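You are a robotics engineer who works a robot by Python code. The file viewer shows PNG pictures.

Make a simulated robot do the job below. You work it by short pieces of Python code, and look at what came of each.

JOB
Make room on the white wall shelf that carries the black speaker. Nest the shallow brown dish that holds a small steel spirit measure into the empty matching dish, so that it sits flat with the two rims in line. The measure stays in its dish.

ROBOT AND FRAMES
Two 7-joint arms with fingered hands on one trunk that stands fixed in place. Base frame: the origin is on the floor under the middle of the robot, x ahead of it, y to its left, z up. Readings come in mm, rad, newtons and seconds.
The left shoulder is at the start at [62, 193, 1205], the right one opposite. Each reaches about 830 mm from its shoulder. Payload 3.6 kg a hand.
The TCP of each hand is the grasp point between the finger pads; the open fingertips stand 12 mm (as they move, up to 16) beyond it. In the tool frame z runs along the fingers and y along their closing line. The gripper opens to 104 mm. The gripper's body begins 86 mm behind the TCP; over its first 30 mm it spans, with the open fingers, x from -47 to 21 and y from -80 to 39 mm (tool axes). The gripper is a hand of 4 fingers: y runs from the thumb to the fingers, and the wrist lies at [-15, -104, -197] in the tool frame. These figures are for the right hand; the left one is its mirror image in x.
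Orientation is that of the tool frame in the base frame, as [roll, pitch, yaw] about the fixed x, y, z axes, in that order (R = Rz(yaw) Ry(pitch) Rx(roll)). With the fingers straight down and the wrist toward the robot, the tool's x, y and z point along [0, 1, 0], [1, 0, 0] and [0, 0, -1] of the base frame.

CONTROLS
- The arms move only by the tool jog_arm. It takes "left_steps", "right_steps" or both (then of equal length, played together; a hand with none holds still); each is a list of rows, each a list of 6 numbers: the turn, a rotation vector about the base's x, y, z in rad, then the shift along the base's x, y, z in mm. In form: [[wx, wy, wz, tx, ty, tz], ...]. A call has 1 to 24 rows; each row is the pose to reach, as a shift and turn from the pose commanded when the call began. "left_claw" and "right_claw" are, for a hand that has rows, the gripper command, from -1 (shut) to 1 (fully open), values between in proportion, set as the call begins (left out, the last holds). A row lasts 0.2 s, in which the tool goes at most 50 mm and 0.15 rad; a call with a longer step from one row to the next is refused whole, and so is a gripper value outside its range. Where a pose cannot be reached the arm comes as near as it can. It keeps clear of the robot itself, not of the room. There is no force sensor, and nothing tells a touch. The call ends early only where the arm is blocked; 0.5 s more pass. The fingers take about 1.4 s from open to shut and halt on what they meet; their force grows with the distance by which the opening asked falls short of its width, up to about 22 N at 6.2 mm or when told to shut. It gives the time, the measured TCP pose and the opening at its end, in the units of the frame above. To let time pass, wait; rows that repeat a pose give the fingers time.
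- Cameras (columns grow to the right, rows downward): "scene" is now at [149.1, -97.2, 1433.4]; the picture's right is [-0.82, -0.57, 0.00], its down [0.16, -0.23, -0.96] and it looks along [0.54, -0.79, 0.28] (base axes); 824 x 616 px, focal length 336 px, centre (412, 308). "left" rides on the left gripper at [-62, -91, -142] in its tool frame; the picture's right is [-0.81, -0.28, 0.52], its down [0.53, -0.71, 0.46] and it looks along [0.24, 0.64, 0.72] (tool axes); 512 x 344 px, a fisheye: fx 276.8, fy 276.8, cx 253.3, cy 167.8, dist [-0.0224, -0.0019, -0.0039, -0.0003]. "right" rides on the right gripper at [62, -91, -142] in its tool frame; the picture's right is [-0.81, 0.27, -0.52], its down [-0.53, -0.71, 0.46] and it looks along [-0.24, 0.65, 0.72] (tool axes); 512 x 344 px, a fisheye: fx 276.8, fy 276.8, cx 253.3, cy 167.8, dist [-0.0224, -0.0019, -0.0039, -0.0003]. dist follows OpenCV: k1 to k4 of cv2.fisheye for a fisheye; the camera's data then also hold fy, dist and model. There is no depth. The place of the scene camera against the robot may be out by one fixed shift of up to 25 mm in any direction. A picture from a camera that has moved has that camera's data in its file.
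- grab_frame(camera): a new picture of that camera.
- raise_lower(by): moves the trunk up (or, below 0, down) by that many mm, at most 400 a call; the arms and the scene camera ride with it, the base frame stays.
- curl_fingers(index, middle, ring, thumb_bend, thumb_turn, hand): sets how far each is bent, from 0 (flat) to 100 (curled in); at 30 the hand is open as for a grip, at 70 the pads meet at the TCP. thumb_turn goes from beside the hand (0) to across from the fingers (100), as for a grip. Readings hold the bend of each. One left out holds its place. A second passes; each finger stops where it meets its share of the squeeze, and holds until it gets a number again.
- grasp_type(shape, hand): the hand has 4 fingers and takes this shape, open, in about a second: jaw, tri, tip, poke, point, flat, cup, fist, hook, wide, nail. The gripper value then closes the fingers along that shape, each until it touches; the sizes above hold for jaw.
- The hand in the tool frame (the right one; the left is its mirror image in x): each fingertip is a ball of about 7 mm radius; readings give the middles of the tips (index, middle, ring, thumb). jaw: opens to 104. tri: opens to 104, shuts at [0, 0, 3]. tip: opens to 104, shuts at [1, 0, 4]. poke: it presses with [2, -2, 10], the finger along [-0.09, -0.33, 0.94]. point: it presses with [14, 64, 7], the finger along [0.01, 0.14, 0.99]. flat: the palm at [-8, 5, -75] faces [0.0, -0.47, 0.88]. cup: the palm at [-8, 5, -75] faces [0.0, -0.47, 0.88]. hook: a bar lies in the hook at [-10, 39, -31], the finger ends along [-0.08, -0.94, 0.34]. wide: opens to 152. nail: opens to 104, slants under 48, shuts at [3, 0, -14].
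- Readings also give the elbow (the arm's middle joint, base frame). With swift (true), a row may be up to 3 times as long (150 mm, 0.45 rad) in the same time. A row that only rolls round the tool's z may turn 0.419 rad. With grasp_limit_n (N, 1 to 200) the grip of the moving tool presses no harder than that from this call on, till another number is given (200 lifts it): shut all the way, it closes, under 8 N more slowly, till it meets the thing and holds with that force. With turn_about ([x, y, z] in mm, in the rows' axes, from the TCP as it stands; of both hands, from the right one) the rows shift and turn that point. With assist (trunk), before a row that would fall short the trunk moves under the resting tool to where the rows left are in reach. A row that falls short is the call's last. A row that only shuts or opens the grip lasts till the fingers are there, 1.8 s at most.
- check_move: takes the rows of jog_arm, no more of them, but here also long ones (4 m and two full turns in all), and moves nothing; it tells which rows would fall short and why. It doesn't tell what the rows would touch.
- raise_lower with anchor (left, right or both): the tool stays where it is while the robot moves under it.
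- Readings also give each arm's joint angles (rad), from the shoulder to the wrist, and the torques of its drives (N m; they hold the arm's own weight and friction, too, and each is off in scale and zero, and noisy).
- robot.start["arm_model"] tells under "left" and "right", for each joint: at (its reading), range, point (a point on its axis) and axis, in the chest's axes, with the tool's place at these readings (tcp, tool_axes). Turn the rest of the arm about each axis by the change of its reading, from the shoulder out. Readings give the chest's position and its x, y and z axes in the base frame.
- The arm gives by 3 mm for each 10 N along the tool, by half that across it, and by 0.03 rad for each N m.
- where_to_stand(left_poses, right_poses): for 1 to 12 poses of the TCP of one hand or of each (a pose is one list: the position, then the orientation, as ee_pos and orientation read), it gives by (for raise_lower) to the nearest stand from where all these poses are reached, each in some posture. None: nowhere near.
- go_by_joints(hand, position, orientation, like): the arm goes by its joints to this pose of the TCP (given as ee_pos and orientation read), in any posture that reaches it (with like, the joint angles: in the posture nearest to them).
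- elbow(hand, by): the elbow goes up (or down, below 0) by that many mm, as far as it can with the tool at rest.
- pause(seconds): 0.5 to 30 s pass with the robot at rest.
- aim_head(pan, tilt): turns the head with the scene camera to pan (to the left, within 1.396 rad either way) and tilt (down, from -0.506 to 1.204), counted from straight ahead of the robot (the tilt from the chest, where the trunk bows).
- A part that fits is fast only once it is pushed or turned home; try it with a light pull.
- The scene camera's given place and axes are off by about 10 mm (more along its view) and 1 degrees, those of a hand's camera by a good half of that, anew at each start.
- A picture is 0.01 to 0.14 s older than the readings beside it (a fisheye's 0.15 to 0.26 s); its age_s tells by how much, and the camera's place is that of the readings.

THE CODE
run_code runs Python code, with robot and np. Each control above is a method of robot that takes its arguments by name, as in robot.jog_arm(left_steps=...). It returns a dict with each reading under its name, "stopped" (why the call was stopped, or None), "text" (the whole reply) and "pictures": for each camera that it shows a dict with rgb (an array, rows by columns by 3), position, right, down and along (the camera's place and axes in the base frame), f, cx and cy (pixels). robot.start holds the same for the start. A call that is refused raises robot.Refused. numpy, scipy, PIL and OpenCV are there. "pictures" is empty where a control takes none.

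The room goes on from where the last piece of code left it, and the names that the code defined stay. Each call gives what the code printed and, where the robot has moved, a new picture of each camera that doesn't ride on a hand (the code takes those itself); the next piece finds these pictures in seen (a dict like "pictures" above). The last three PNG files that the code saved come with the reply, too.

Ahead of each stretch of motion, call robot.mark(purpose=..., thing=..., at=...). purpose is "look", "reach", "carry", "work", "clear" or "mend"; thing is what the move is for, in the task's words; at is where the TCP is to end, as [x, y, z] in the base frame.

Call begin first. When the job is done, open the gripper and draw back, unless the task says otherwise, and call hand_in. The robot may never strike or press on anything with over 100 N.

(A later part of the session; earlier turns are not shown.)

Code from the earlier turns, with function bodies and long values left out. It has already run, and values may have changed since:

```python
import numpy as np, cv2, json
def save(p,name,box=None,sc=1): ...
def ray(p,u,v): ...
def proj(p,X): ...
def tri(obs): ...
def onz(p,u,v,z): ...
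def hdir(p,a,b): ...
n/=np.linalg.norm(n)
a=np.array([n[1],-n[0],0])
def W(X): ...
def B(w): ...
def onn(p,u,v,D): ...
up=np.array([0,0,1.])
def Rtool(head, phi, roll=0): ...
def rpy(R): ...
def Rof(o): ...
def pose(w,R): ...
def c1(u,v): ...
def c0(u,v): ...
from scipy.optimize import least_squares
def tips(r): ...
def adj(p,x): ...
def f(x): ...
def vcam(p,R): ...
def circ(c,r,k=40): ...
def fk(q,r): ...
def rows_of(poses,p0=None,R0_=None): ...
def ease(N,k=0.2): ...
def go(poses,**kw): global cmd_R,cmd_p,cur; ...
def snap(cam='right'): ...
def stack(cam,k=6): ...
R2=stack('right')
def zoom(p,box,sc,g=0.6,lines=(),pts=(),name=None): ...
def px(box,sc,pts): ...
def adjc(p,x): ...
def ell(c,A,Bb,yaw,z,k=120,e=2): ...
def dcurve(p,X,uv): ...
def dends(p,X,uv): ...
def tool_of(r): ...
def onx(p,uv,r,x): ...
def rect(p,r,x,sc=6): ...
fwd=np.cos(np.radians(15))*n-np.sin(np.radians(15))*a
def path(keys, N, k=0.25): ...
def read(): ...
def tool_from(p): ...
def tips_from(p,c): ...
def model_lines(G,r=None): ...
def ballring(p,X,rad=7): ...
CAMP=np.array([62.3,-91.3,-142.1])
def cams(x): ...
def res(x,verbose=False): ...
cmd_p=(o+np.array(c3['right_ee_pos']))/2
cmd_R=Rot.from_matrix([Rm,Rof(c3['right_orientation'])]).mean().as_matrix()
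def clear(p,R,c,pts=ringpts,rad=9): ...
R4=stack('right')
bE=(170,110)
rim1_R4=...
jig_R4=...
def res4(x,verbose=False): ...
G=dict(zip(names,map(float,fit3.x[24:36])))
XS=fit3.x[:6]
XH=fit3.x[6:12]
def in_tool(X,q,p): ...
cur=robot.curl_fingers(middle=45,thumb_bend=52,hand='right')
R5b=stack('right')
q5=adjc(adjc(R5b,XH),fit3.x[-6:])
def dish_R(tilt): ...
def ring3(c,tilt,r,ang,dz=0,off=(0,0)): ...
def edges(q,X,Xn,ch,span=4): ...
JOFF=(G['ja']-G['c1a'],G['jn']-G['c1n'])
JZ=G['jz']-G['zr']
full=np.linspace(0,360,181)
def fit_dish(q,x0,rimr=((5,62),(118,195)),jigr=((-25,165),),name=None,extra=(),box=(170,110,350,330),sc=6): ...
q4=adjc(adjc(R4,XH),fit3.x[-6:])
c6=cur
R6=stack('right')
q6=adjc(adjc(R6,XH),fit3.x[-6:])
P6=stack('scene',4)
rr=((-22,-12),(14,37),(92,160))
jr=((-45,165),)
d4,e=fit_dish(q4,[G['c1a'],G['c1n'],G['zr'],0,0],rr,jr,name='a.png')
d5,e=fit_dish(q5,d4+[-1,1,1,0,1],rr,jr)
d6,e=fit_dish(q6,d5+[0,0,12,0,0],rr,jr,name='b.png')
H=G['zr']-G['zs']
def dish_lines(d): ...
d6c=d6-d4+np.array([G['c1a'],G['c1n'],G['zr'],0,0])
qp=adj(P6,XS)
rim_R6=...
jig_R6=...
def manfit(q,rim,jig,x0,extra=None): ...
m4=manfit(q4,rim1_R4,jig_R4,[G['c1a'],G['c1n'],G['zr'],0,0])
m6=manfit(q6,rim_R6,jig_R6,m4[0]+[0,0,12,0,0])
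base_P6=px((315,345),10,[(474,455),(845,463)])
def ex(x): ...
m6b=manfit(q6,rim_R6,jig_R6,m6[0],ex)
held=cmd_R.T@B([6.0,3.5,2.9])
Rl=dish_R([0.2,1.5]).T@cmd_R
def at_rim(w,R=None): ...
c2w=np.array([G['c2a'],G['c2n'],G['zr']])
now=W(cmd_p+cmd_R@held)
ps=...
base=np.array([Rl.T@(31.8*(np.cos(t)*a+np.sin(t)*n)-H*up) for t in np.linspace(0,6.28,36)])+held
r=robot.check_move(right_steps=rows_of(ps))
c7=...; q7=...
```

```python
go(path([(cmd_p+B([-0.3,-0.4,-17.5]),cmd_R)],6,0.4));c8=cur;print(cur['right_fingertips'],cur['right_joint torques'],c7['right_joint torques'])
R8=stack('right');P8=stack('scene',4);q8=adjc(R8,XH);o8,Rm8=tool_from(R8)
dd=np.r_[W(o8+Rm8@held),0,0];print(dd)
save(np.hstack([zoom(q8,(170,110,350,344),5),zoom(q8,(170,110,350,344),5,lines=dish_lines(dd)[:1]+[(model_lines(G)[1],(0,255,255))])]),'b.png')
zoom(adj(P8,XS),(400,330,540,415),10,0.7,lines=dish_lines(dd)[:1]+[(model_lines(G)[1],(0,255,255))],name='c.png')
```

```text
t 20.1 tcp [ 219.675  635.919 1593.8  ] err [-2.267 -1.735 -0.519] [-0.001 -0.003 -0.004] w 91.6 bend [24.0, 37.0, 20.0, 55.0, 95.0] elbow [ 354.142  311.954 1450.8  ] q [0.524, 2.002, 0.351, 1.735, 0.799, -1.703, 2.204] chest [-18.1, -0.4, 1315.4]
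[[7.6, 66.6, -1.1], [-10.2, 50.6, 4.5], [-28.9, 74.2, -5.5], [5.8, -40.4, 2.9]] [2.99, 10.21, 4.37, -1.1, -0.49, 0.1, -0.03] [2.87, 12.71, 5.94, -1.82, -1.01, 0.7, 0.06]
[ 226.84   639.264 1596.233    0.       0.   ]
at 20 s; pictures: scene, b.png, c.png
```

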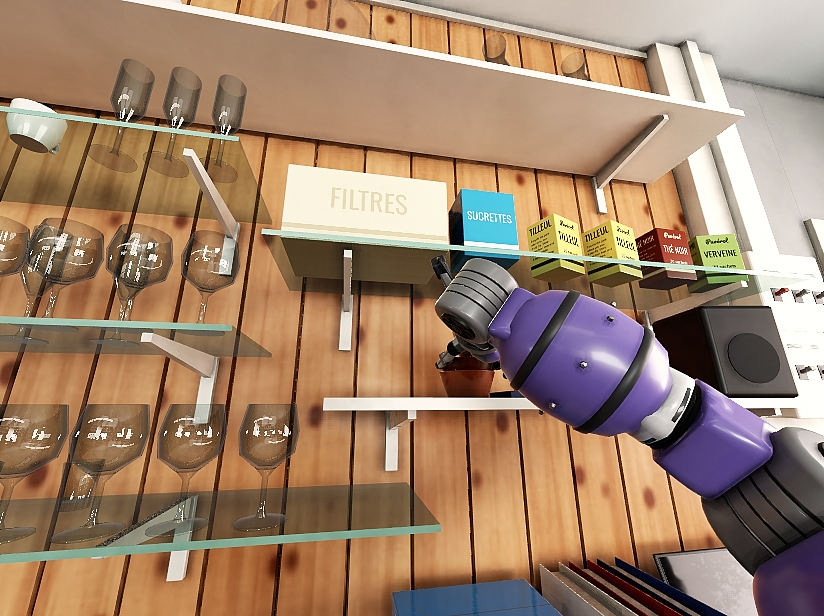

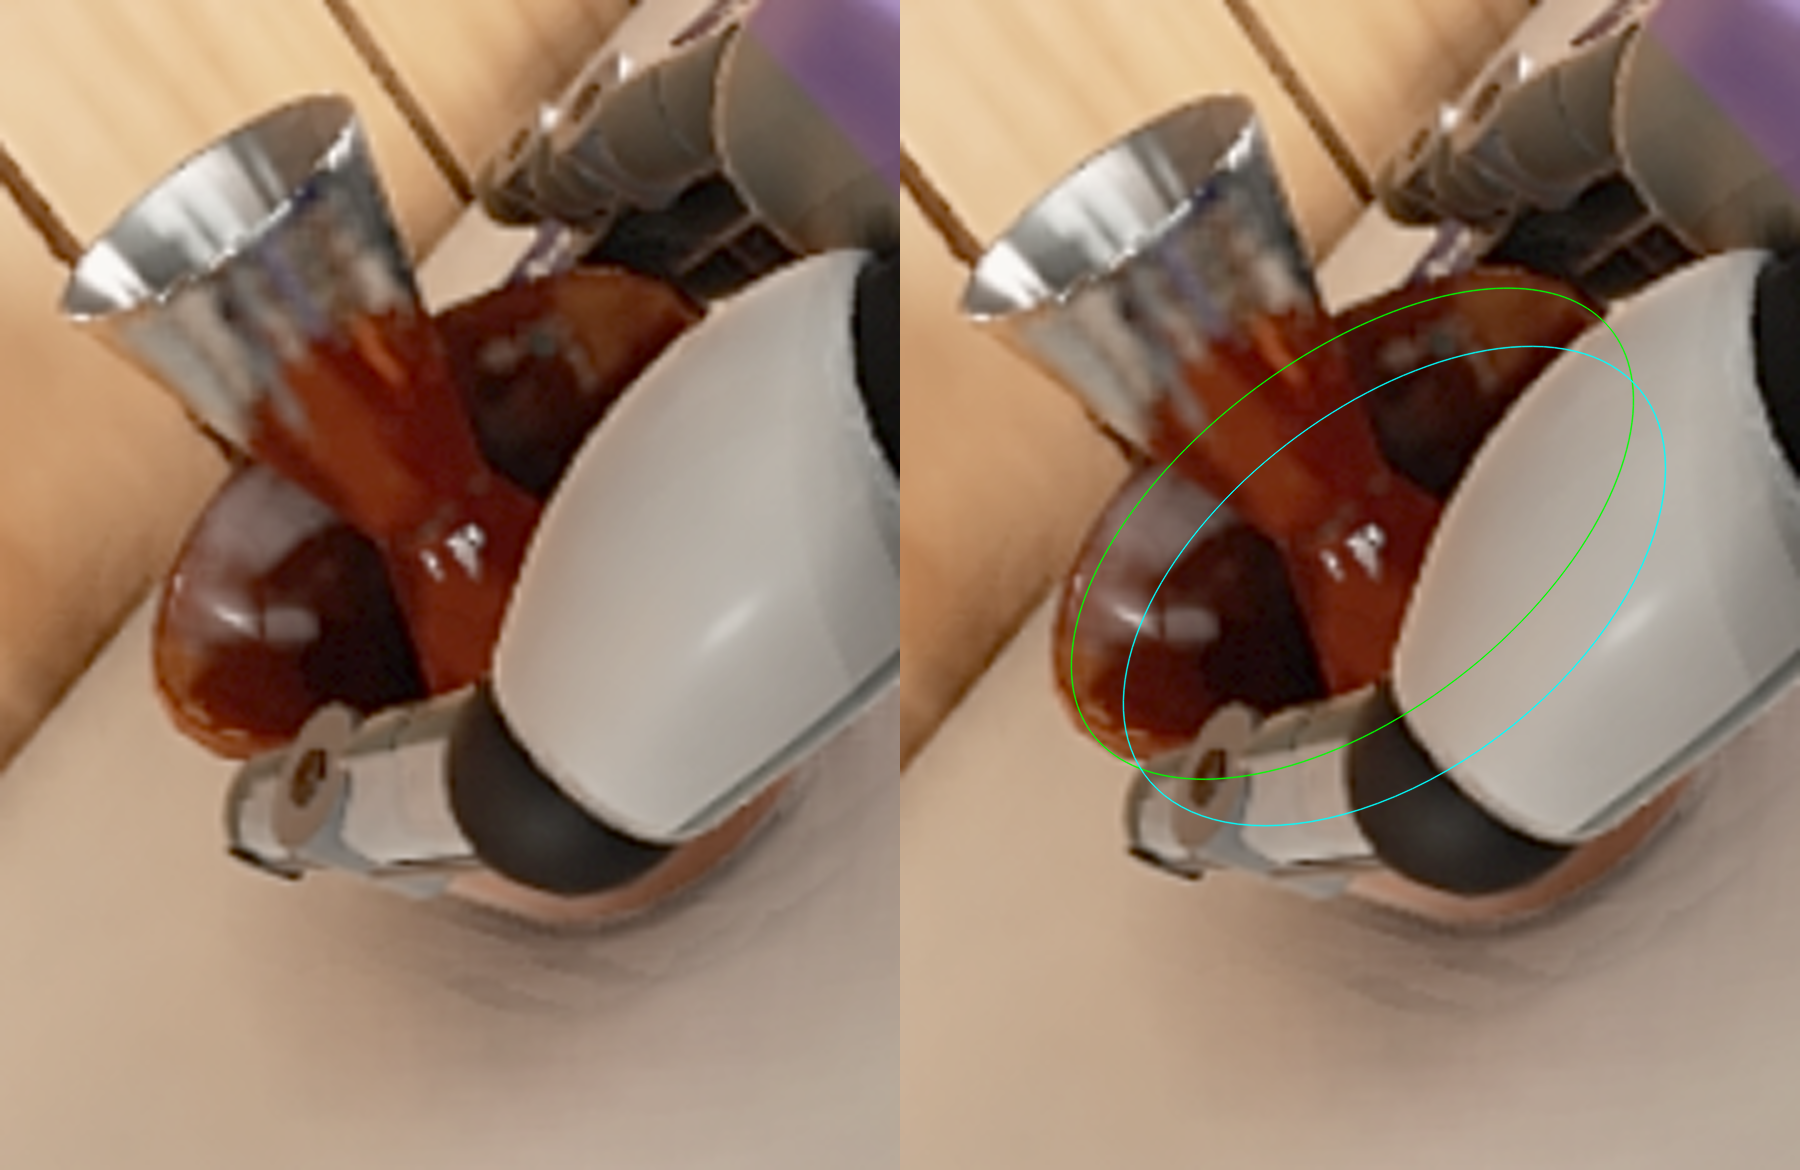

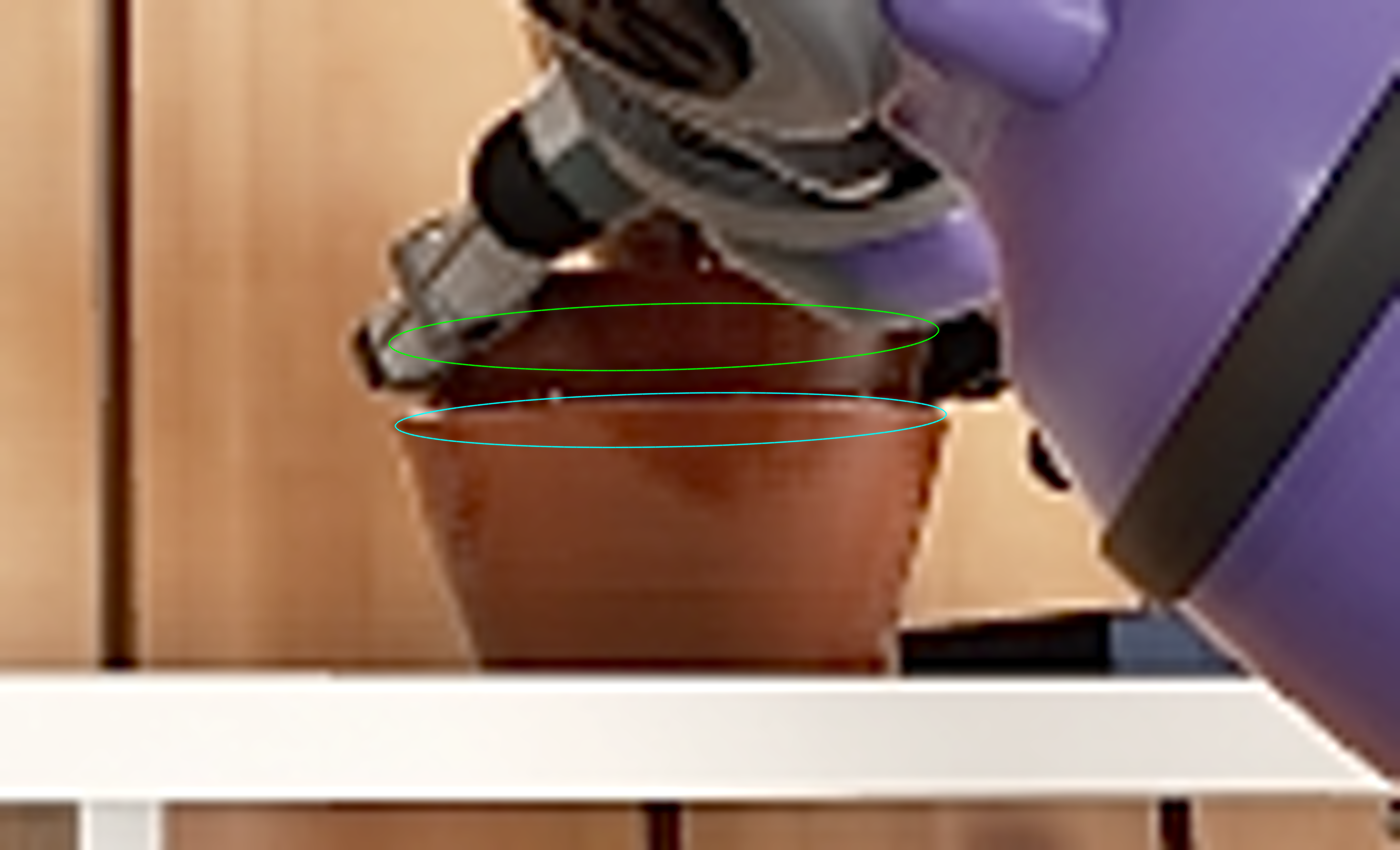

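```python
rim_R8=px(bE,5,[(432,318),(490,293),(545,274),(600,268),(650,278),(690,300),(706,314),(250,458),(205,510),(170,570),(153,640),(160,700),(190,742),(235,760)])
jig_R8=px(bE,5,[(62,305),(75,265),(115,215),(170,165),(230,125),(285,99),(330,93),(357,112),(352,160),(295,215),(220,270),(155,305),(90,321)])
m8=manfit(q8,rim_R8,jig_R8,dd);print(m8)
rim_R7=px(bE,5,[(445,335),(500,312),(548,296),(620,288),(670,296),(700,316),(265,482),(222,535),(190,595),(177,660),(183,715),(207,755),(240,777)])
jig_R7=px(bE,5,[(86,335),(98,295),(135,248),(190,198),(250,157),(305,131),(348,124),(375,142),(372,188),(315,245),(240,300),(175,336),(112,353)])
m7=manfit(q7,rim_R7,jig_R7,dd);print(m7)
qp8=adj(P8,XS)
save(np.vstack([zoom(qp8,(425,345,515,405),14,0.55),zoom(qp8,(425,345,515,405),14,0.55,lines=dish_lines(m8[0])[:1]+[(model_lines(G)[1],(0,255,255))])]),'c.png')
```

```text
(array([ 225.48 ,  636.77 , 1601.198,    1.104,    0.388]), array([0.236, 0.437, 0.174, 0.168, 0.165]), array([-0.6, -0.5,  0.3,  0.4, -0.3, -0.7, -0.4, -1.2, -0.6, -0.3, -0.7, -0.3,  0.2, -0.4, -0.1,  0.6,  0.9,  1.3,  1.2,  0.9, -0.5, -1.7,  1.8,
        1. ,  0.4, -0.1, -1.1]))
(array([ 228.845,  640.168, 1613.473,    0.265,    0.09 ]), array([0.261, 0.518, 0.212, 0.169, 0.165]), array([ 0.2,  0. ,  0.3,  0.3,  0.4, -0.5, -0.7, -0.2, -0. , -0.5, -0.2,  0.4,  0.5, -0.3,  0.4,  0.4,  0.4,  0.3, -0. , -1. , -1.5,  1.7,  0.6,
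       -0.2, -0.6, -1. ]))
at 20 s; pictures: c.png
```

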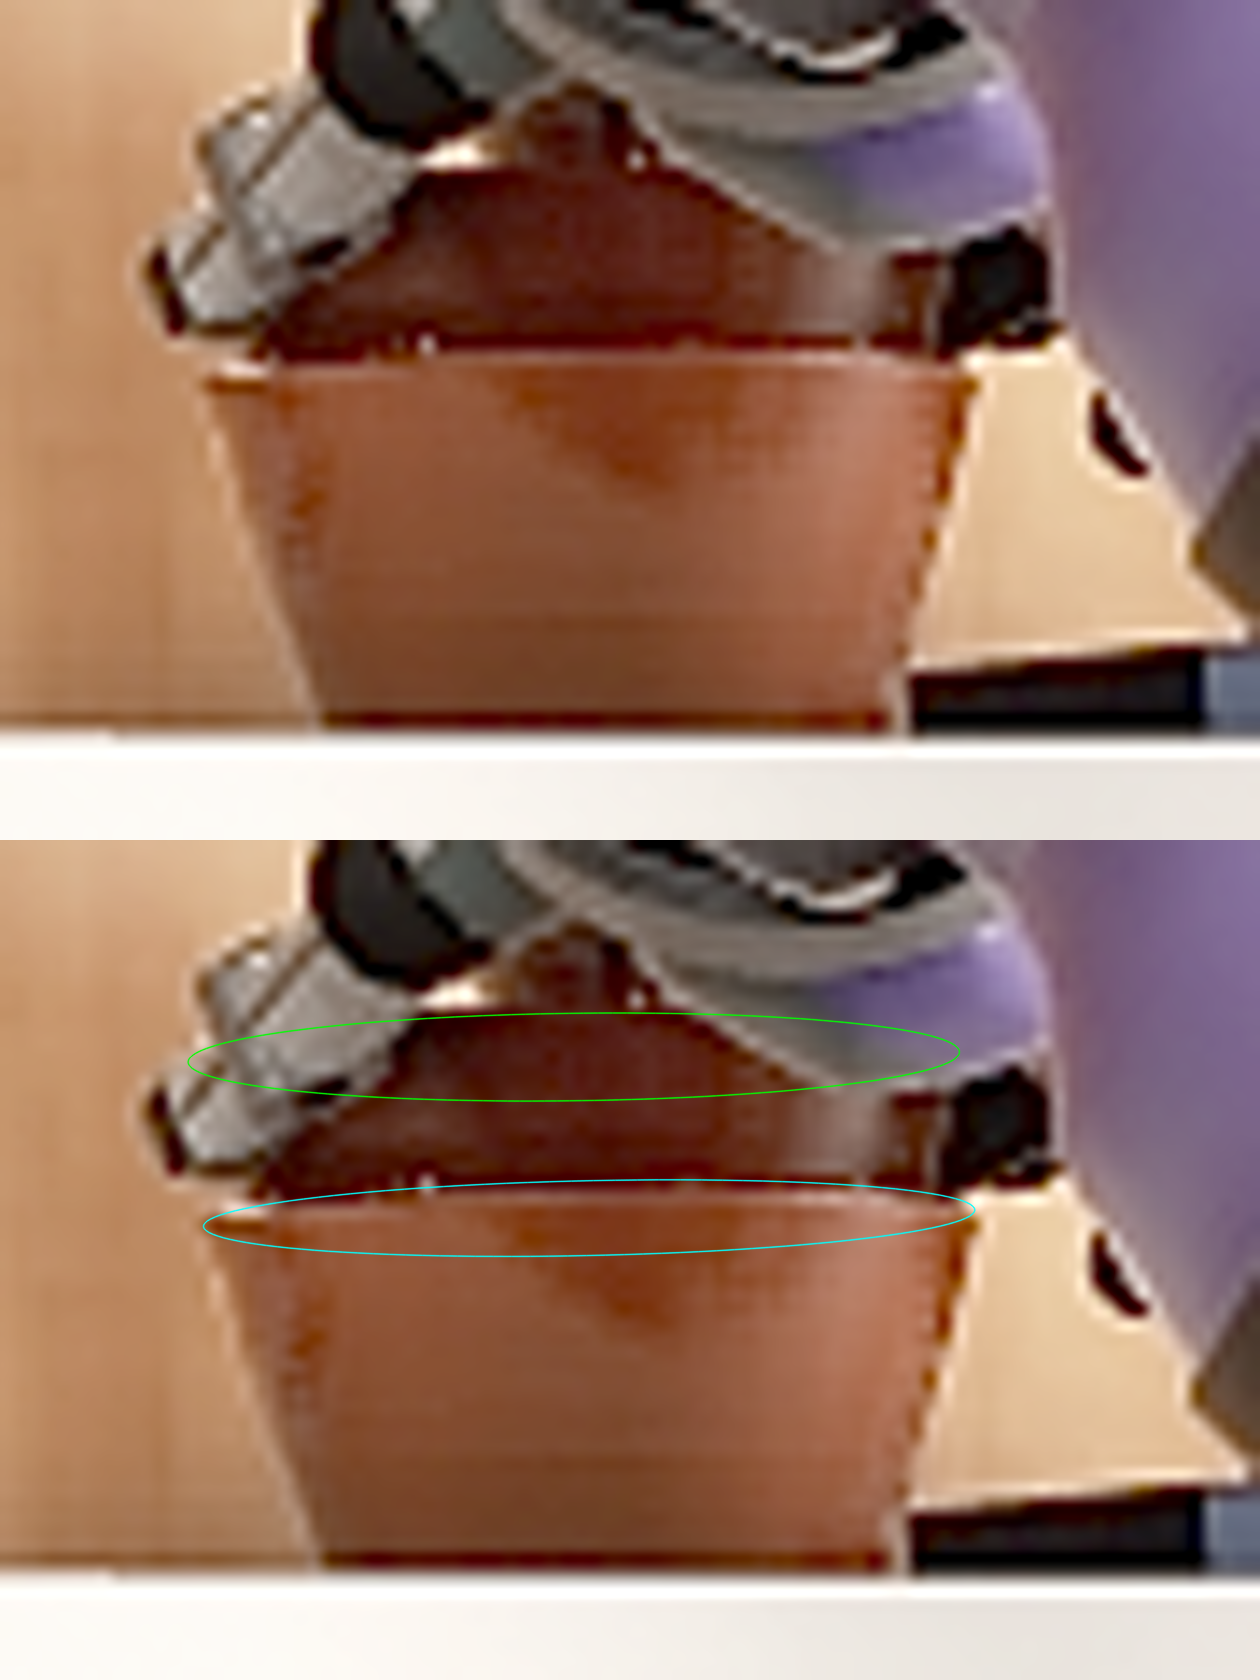

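```python
base_R8=px(bE,5,[(545,919),(590,918),(640,904),(700,874),(750,833),(783,785)])
base_R7=px(bE,5,[(630,967),(690,954),(750,921),(810,864),(843,795)])
rimlow_R7=px(bE,5,[(420,912),(460,917),(510,913),(550,903)])
for nm,q,b in(('R7',q7,base_R7),('R8',q8,base_R8)):
  for rb in (31.5,32.6):
    so=least_squares(lambda x:dcurve(q,ring3([x[0],x[1],G['zs']],[0,0],rb,full),b),c2w[:2]);print(nm,rb,so.x,so.fun.round(1))
lowl=[(ring3([G['c2a'],G['c2n'],G['zs']],[0,0],32,full),(0,255,255)),(ring3(c2w,[0,0],G['A'],full),(0,255,255))]
save(np.hstack([zoom(q7,(220,230,350,320),7,lines=lowl),zoom(q8,(220,230,350,320),7,lines=lowl)]),'a.png')
zoom(R2,(205,110,295,170),16,0.5,name='b.png')
def jac(c):
    q=np.array(c['right_joint angles']);p0,R0_,_=fk(q,c);J=[]
    for i in range(7):
        d=np.zeros(7);d[i]=1e-4;J.append(W(fk(q+d,c)[0]-p0)/1e-4/1000)
    return np.array(J)
print(jac(c8));print(np.linalg.lstsq(jac(c8),-(np.array(c8['right_joint torques'])-c7['right_joint torques']),rcond=None)[0])
```

```text
R7 31.5 [228.355 639.97 ] [ 0.2 -0.  -0.3  0.1  0.1]
R7 32.6 [228.947 641.068] [ 0.   0.  -0.1  0.2 -0.1]
R8 31.5 [225.16  636.923] [ 0.2 -0.  -0.4 -0.1  0.3  0. ]
R8 32.6 [225.972 637.841] [ 0.1  0.  -0.2 -0.   0.3 -0.1]
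[[ 0.197 -0.2    0.296]
 [ 0.015 -0.215  0.378]
 [-0.045 -0.182  0.337]
 [-0.316 -0.113 -0.042]
 [-0.138  0.004 -0.176]
 [-0.165  0.071  0.131]
 [ 0.006  0.006  0.037]]
[-1.005  2.626  5.57 ]
at 20 s; pictures: a.png, b.png
```

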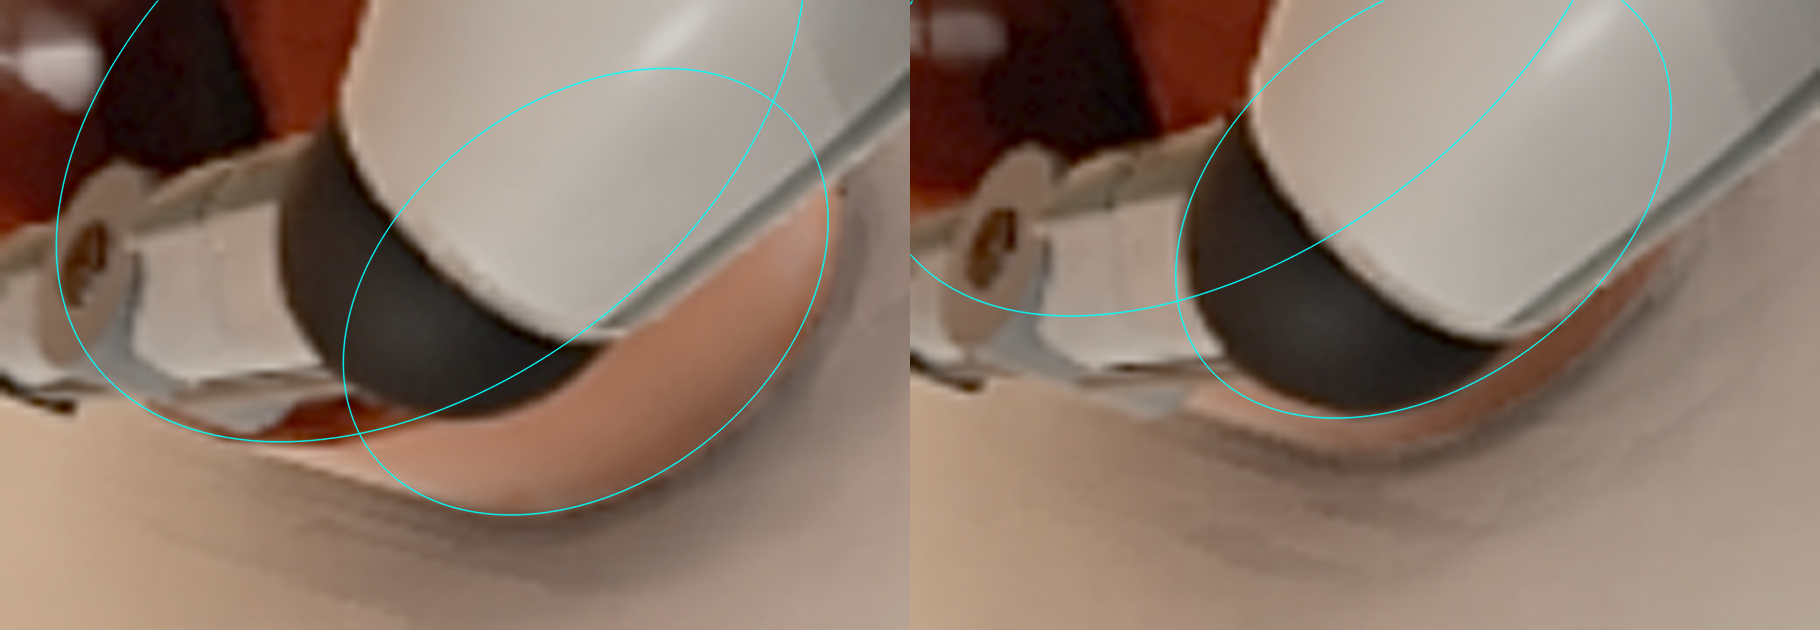

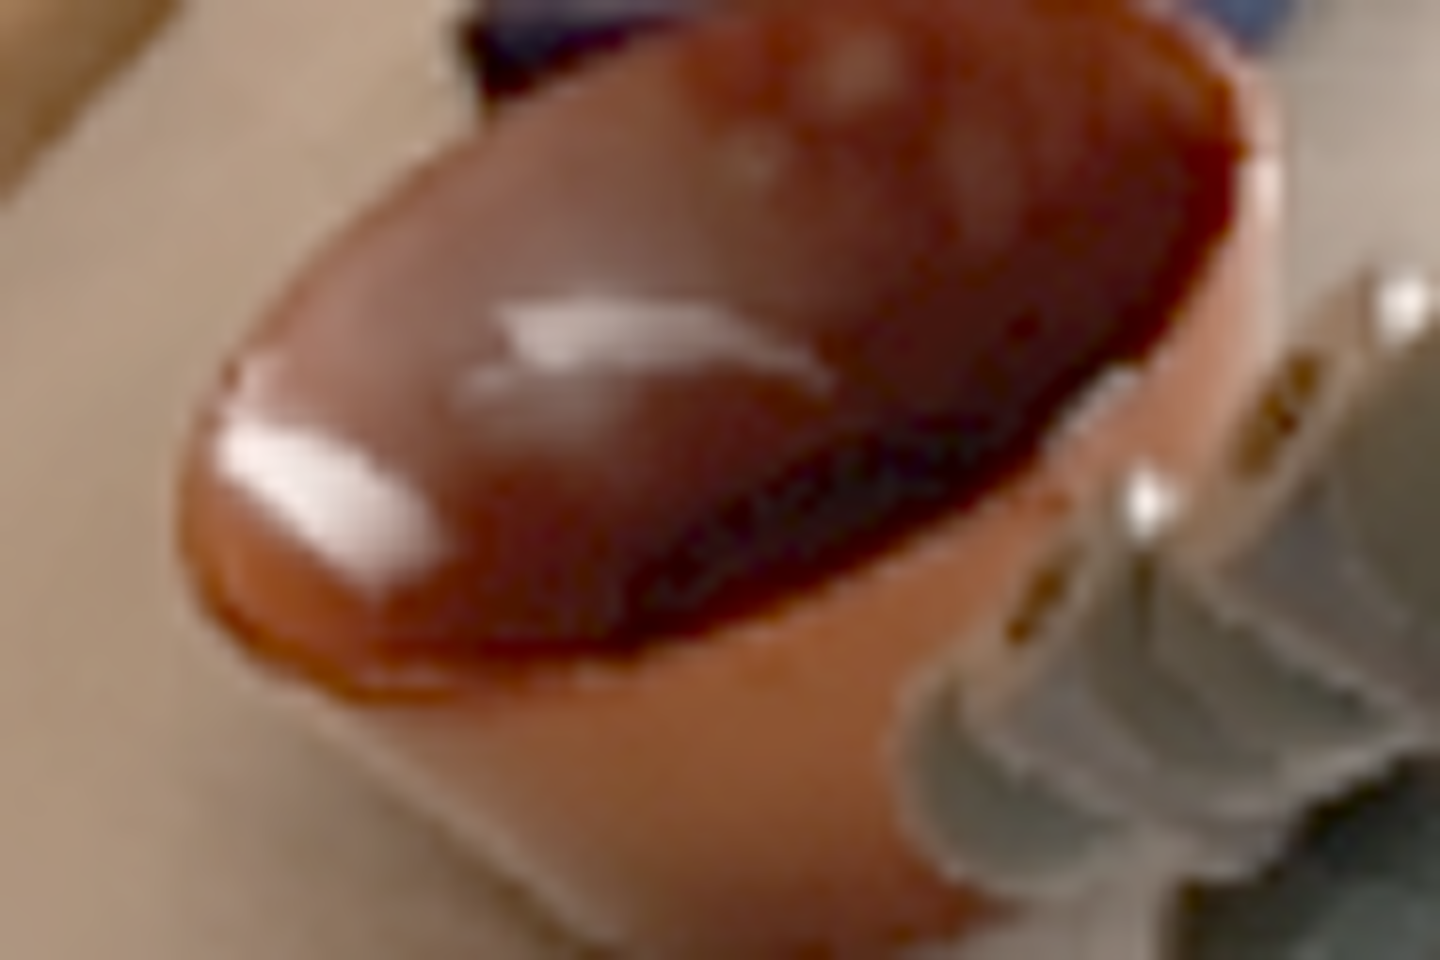

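```python
out=cmd_p-fwd*150+up*45
robot.mark(purpose='clear',thing='brown dish with the spirit measure',at=[float(v) for v in out])
cur=robot.curl_fingers(middle=24,thumb_bend=32,hand='right');c9=cur
print(cur['right_bend'],cur['right_fingertips'],W(cur['right_ee_pos']),cur['right_joint torques'])
R9=stack('right');P9=stack('scene',4);q9=adjc(R9,XH);qp9=adj(P9,XS)
save(np.hstack([zoom(q9,(170,110,350,344),5),zoom(q9,(170,110,350,344),5,lines=dish_lines(m8[0])[:1]+lowl)]),'b.png')
save(np.vstack([zoom(qp9,(415,345,515,405),14,0.55),zoom(qp9,(415,345,515,405),14,0.55,lines=dish_lines(m8[0])[:1]+[(model_lines(G)[1],(0,255,255))])]),'c.png')
```

```text
[24.0, 24.0, 20.0, 33.0, 98.0] [[7.6, 66.6, -1.1], [-11.3, 69.1, 1.4], [-28.9, 74.2, -5.5], [0.0, -58.9, 2.6]] [ 219.959  636.059 1593.3  ] [2.78, 11.94, 5.29, -1.4, -0.87, 0.5, 0.03]
at 21 s; pictures: scene, b.png, c.png
```

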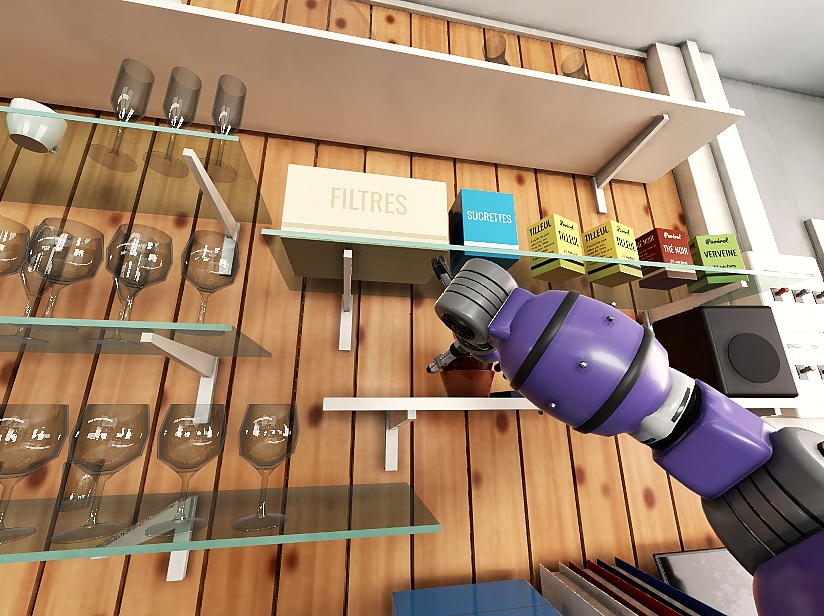

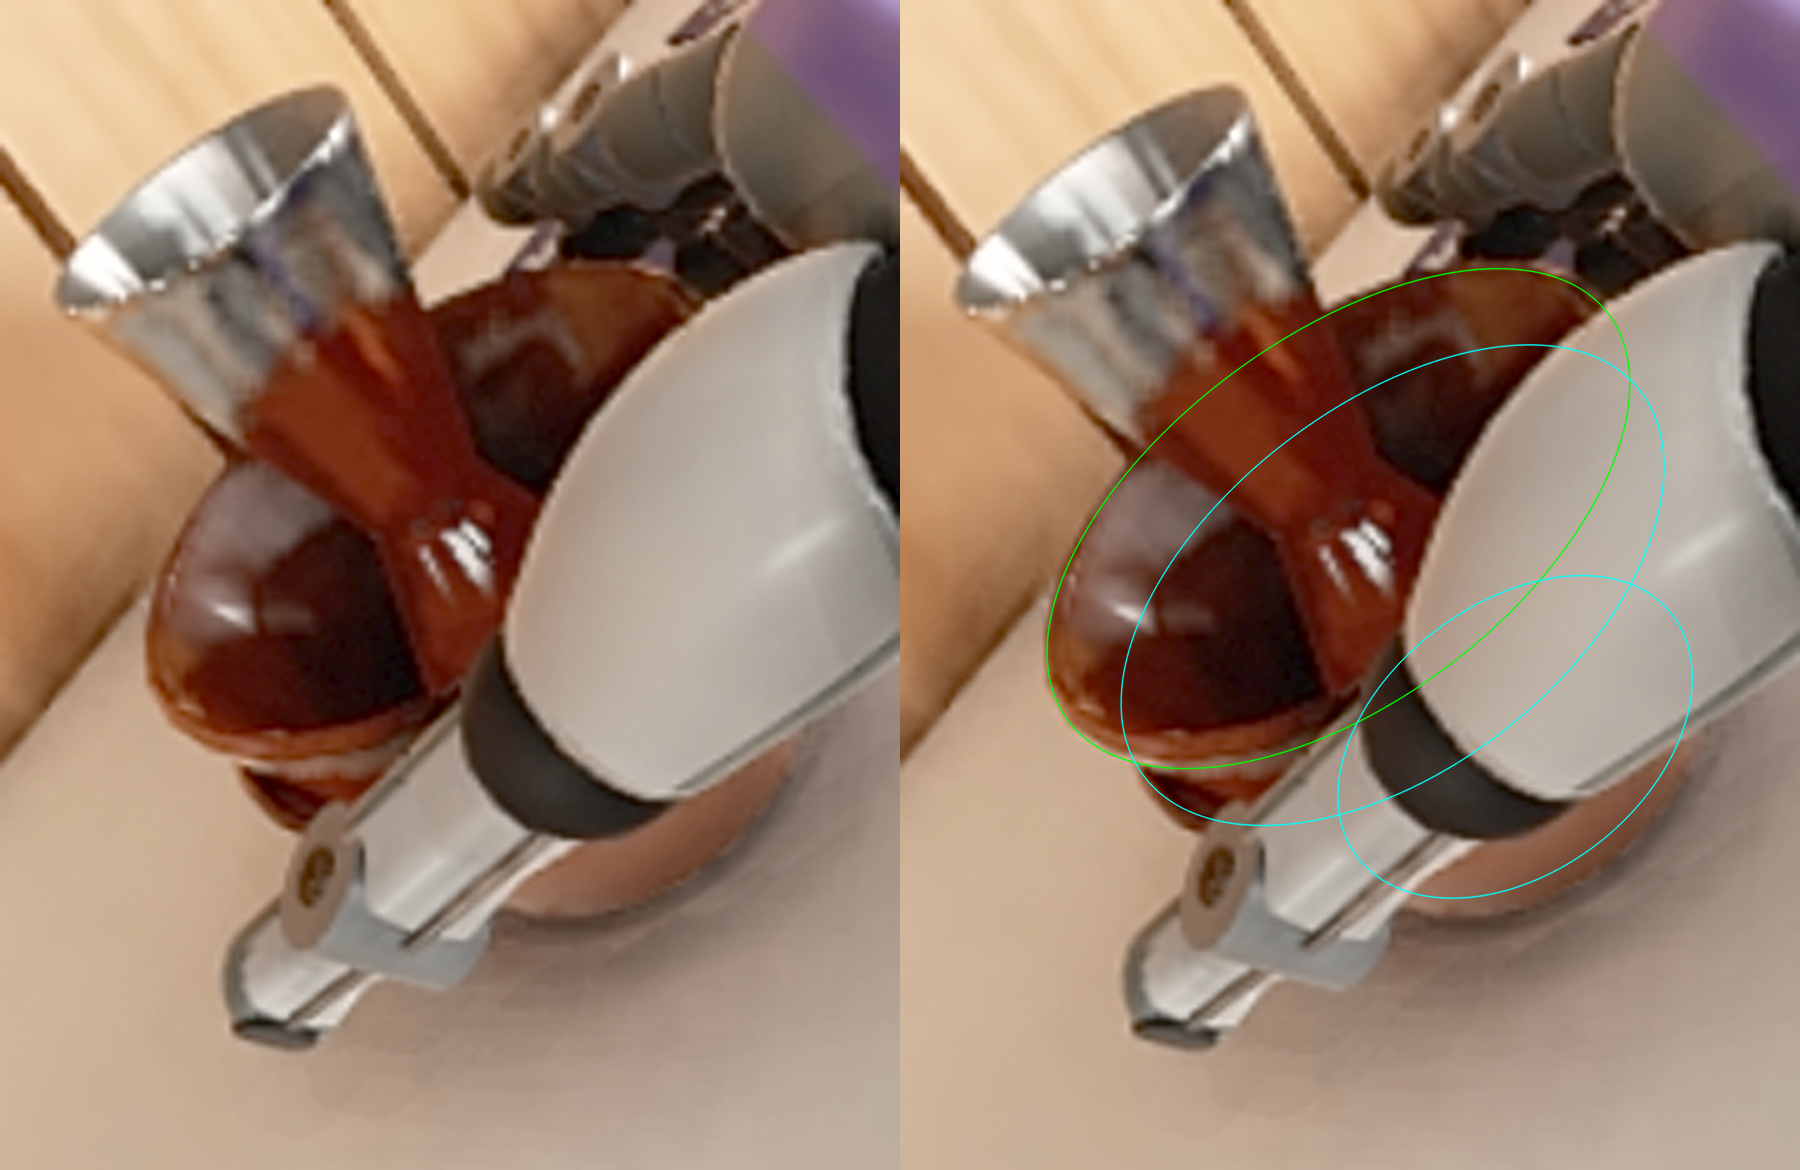

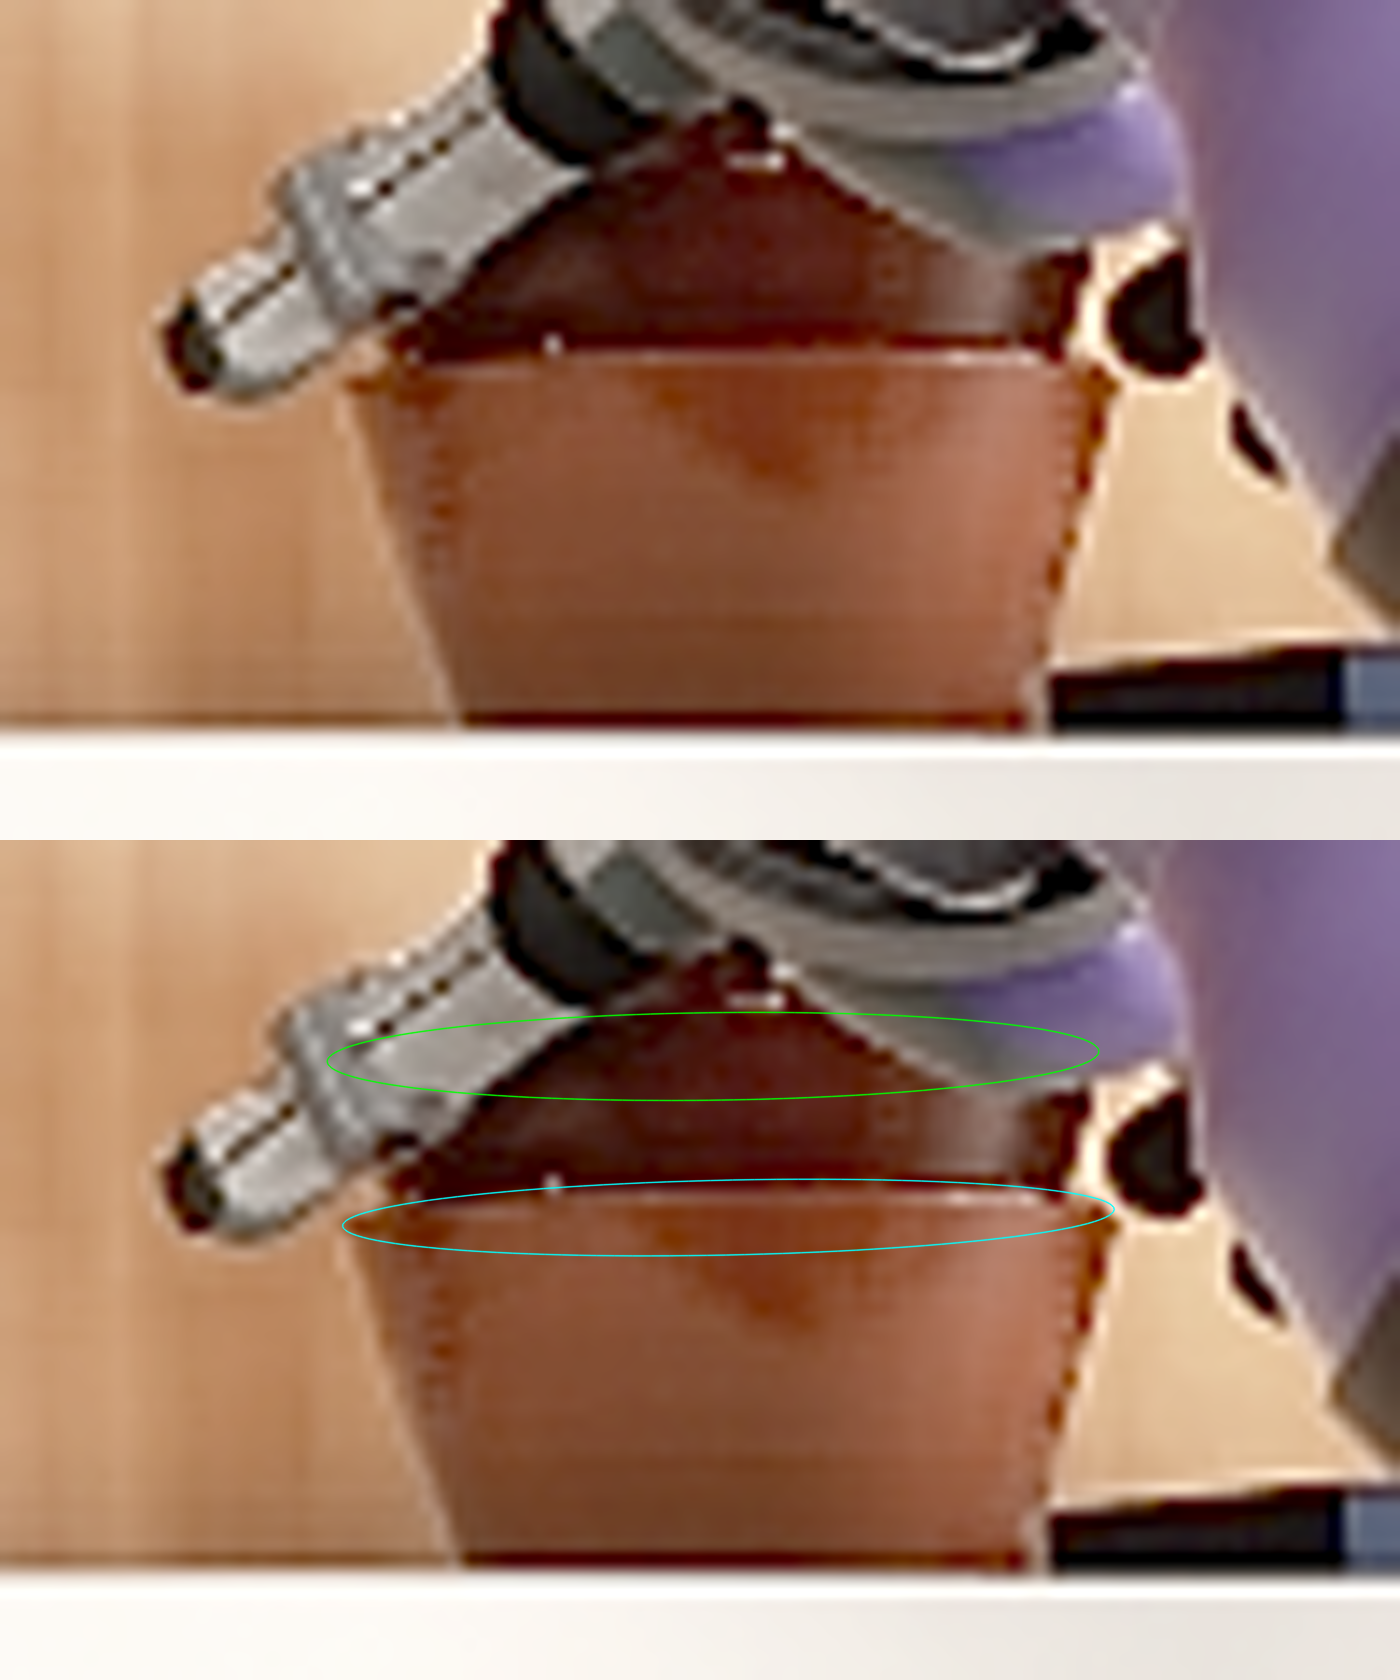

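```python
out=cmd_p-fwd*130+up*60
ps=path([(cmd_p-fwd*25+up*20,cmd_R),(out,cmd_R)],9,0.3)
r=robot.check_move(right_steps=rows_of(ps));print(r['text'])
if 'every row' in r['text']:
    robot.mark(purpose='clear',thing='brown dish with the spirit measure',at=[float(v) for v in out])
    go(ps);c10=cur
    R10=stack('right');P10=stack('scene',4);q10=adjc(R10,XH);qp10=adj(P10,XS)
    save(R10,'a.png',sc=3)
    cc=proj(q10,B(c2w+[0,0,15]))[0].astype(int);bF=(int(cc[0])-65,int(cc[1])-65,int(cc[0])+65,int(cc[1])+65);print(bF)
    zoom(q10,bF,9,name='b.png')
    zoom(qp10,(420,320,520,410),14,0.7,name='c.png')
```

```text
every row is in reach
right fingertips at the last pose, as now bent (base frame): [[154.0, -598.0, 1670.0], [149.0, -600.0, 1652.0], [135.0, -600.0, 1638.0], [215.0, -491.0, 1646.0]]
t 23.3 tcp [ 253.017  511.088 1654.6  ] err [-2.572 -0.996  0.281] [ 0.001 -0.003 -0.007] w 109.4 bend [24.0, 24.0, 20.0, 33.0, 98.0] elbow [ 379.529  222.111 1491.3  ] q [0.833, 2.274, 0.267, 1.792, 1.121, -1.787, 2.126] chest [-16.5, 1.2, 1314.9]
(127, 195, 257, 325)
at 23 s; pictures: scene, a.png, b.png, c.png
```

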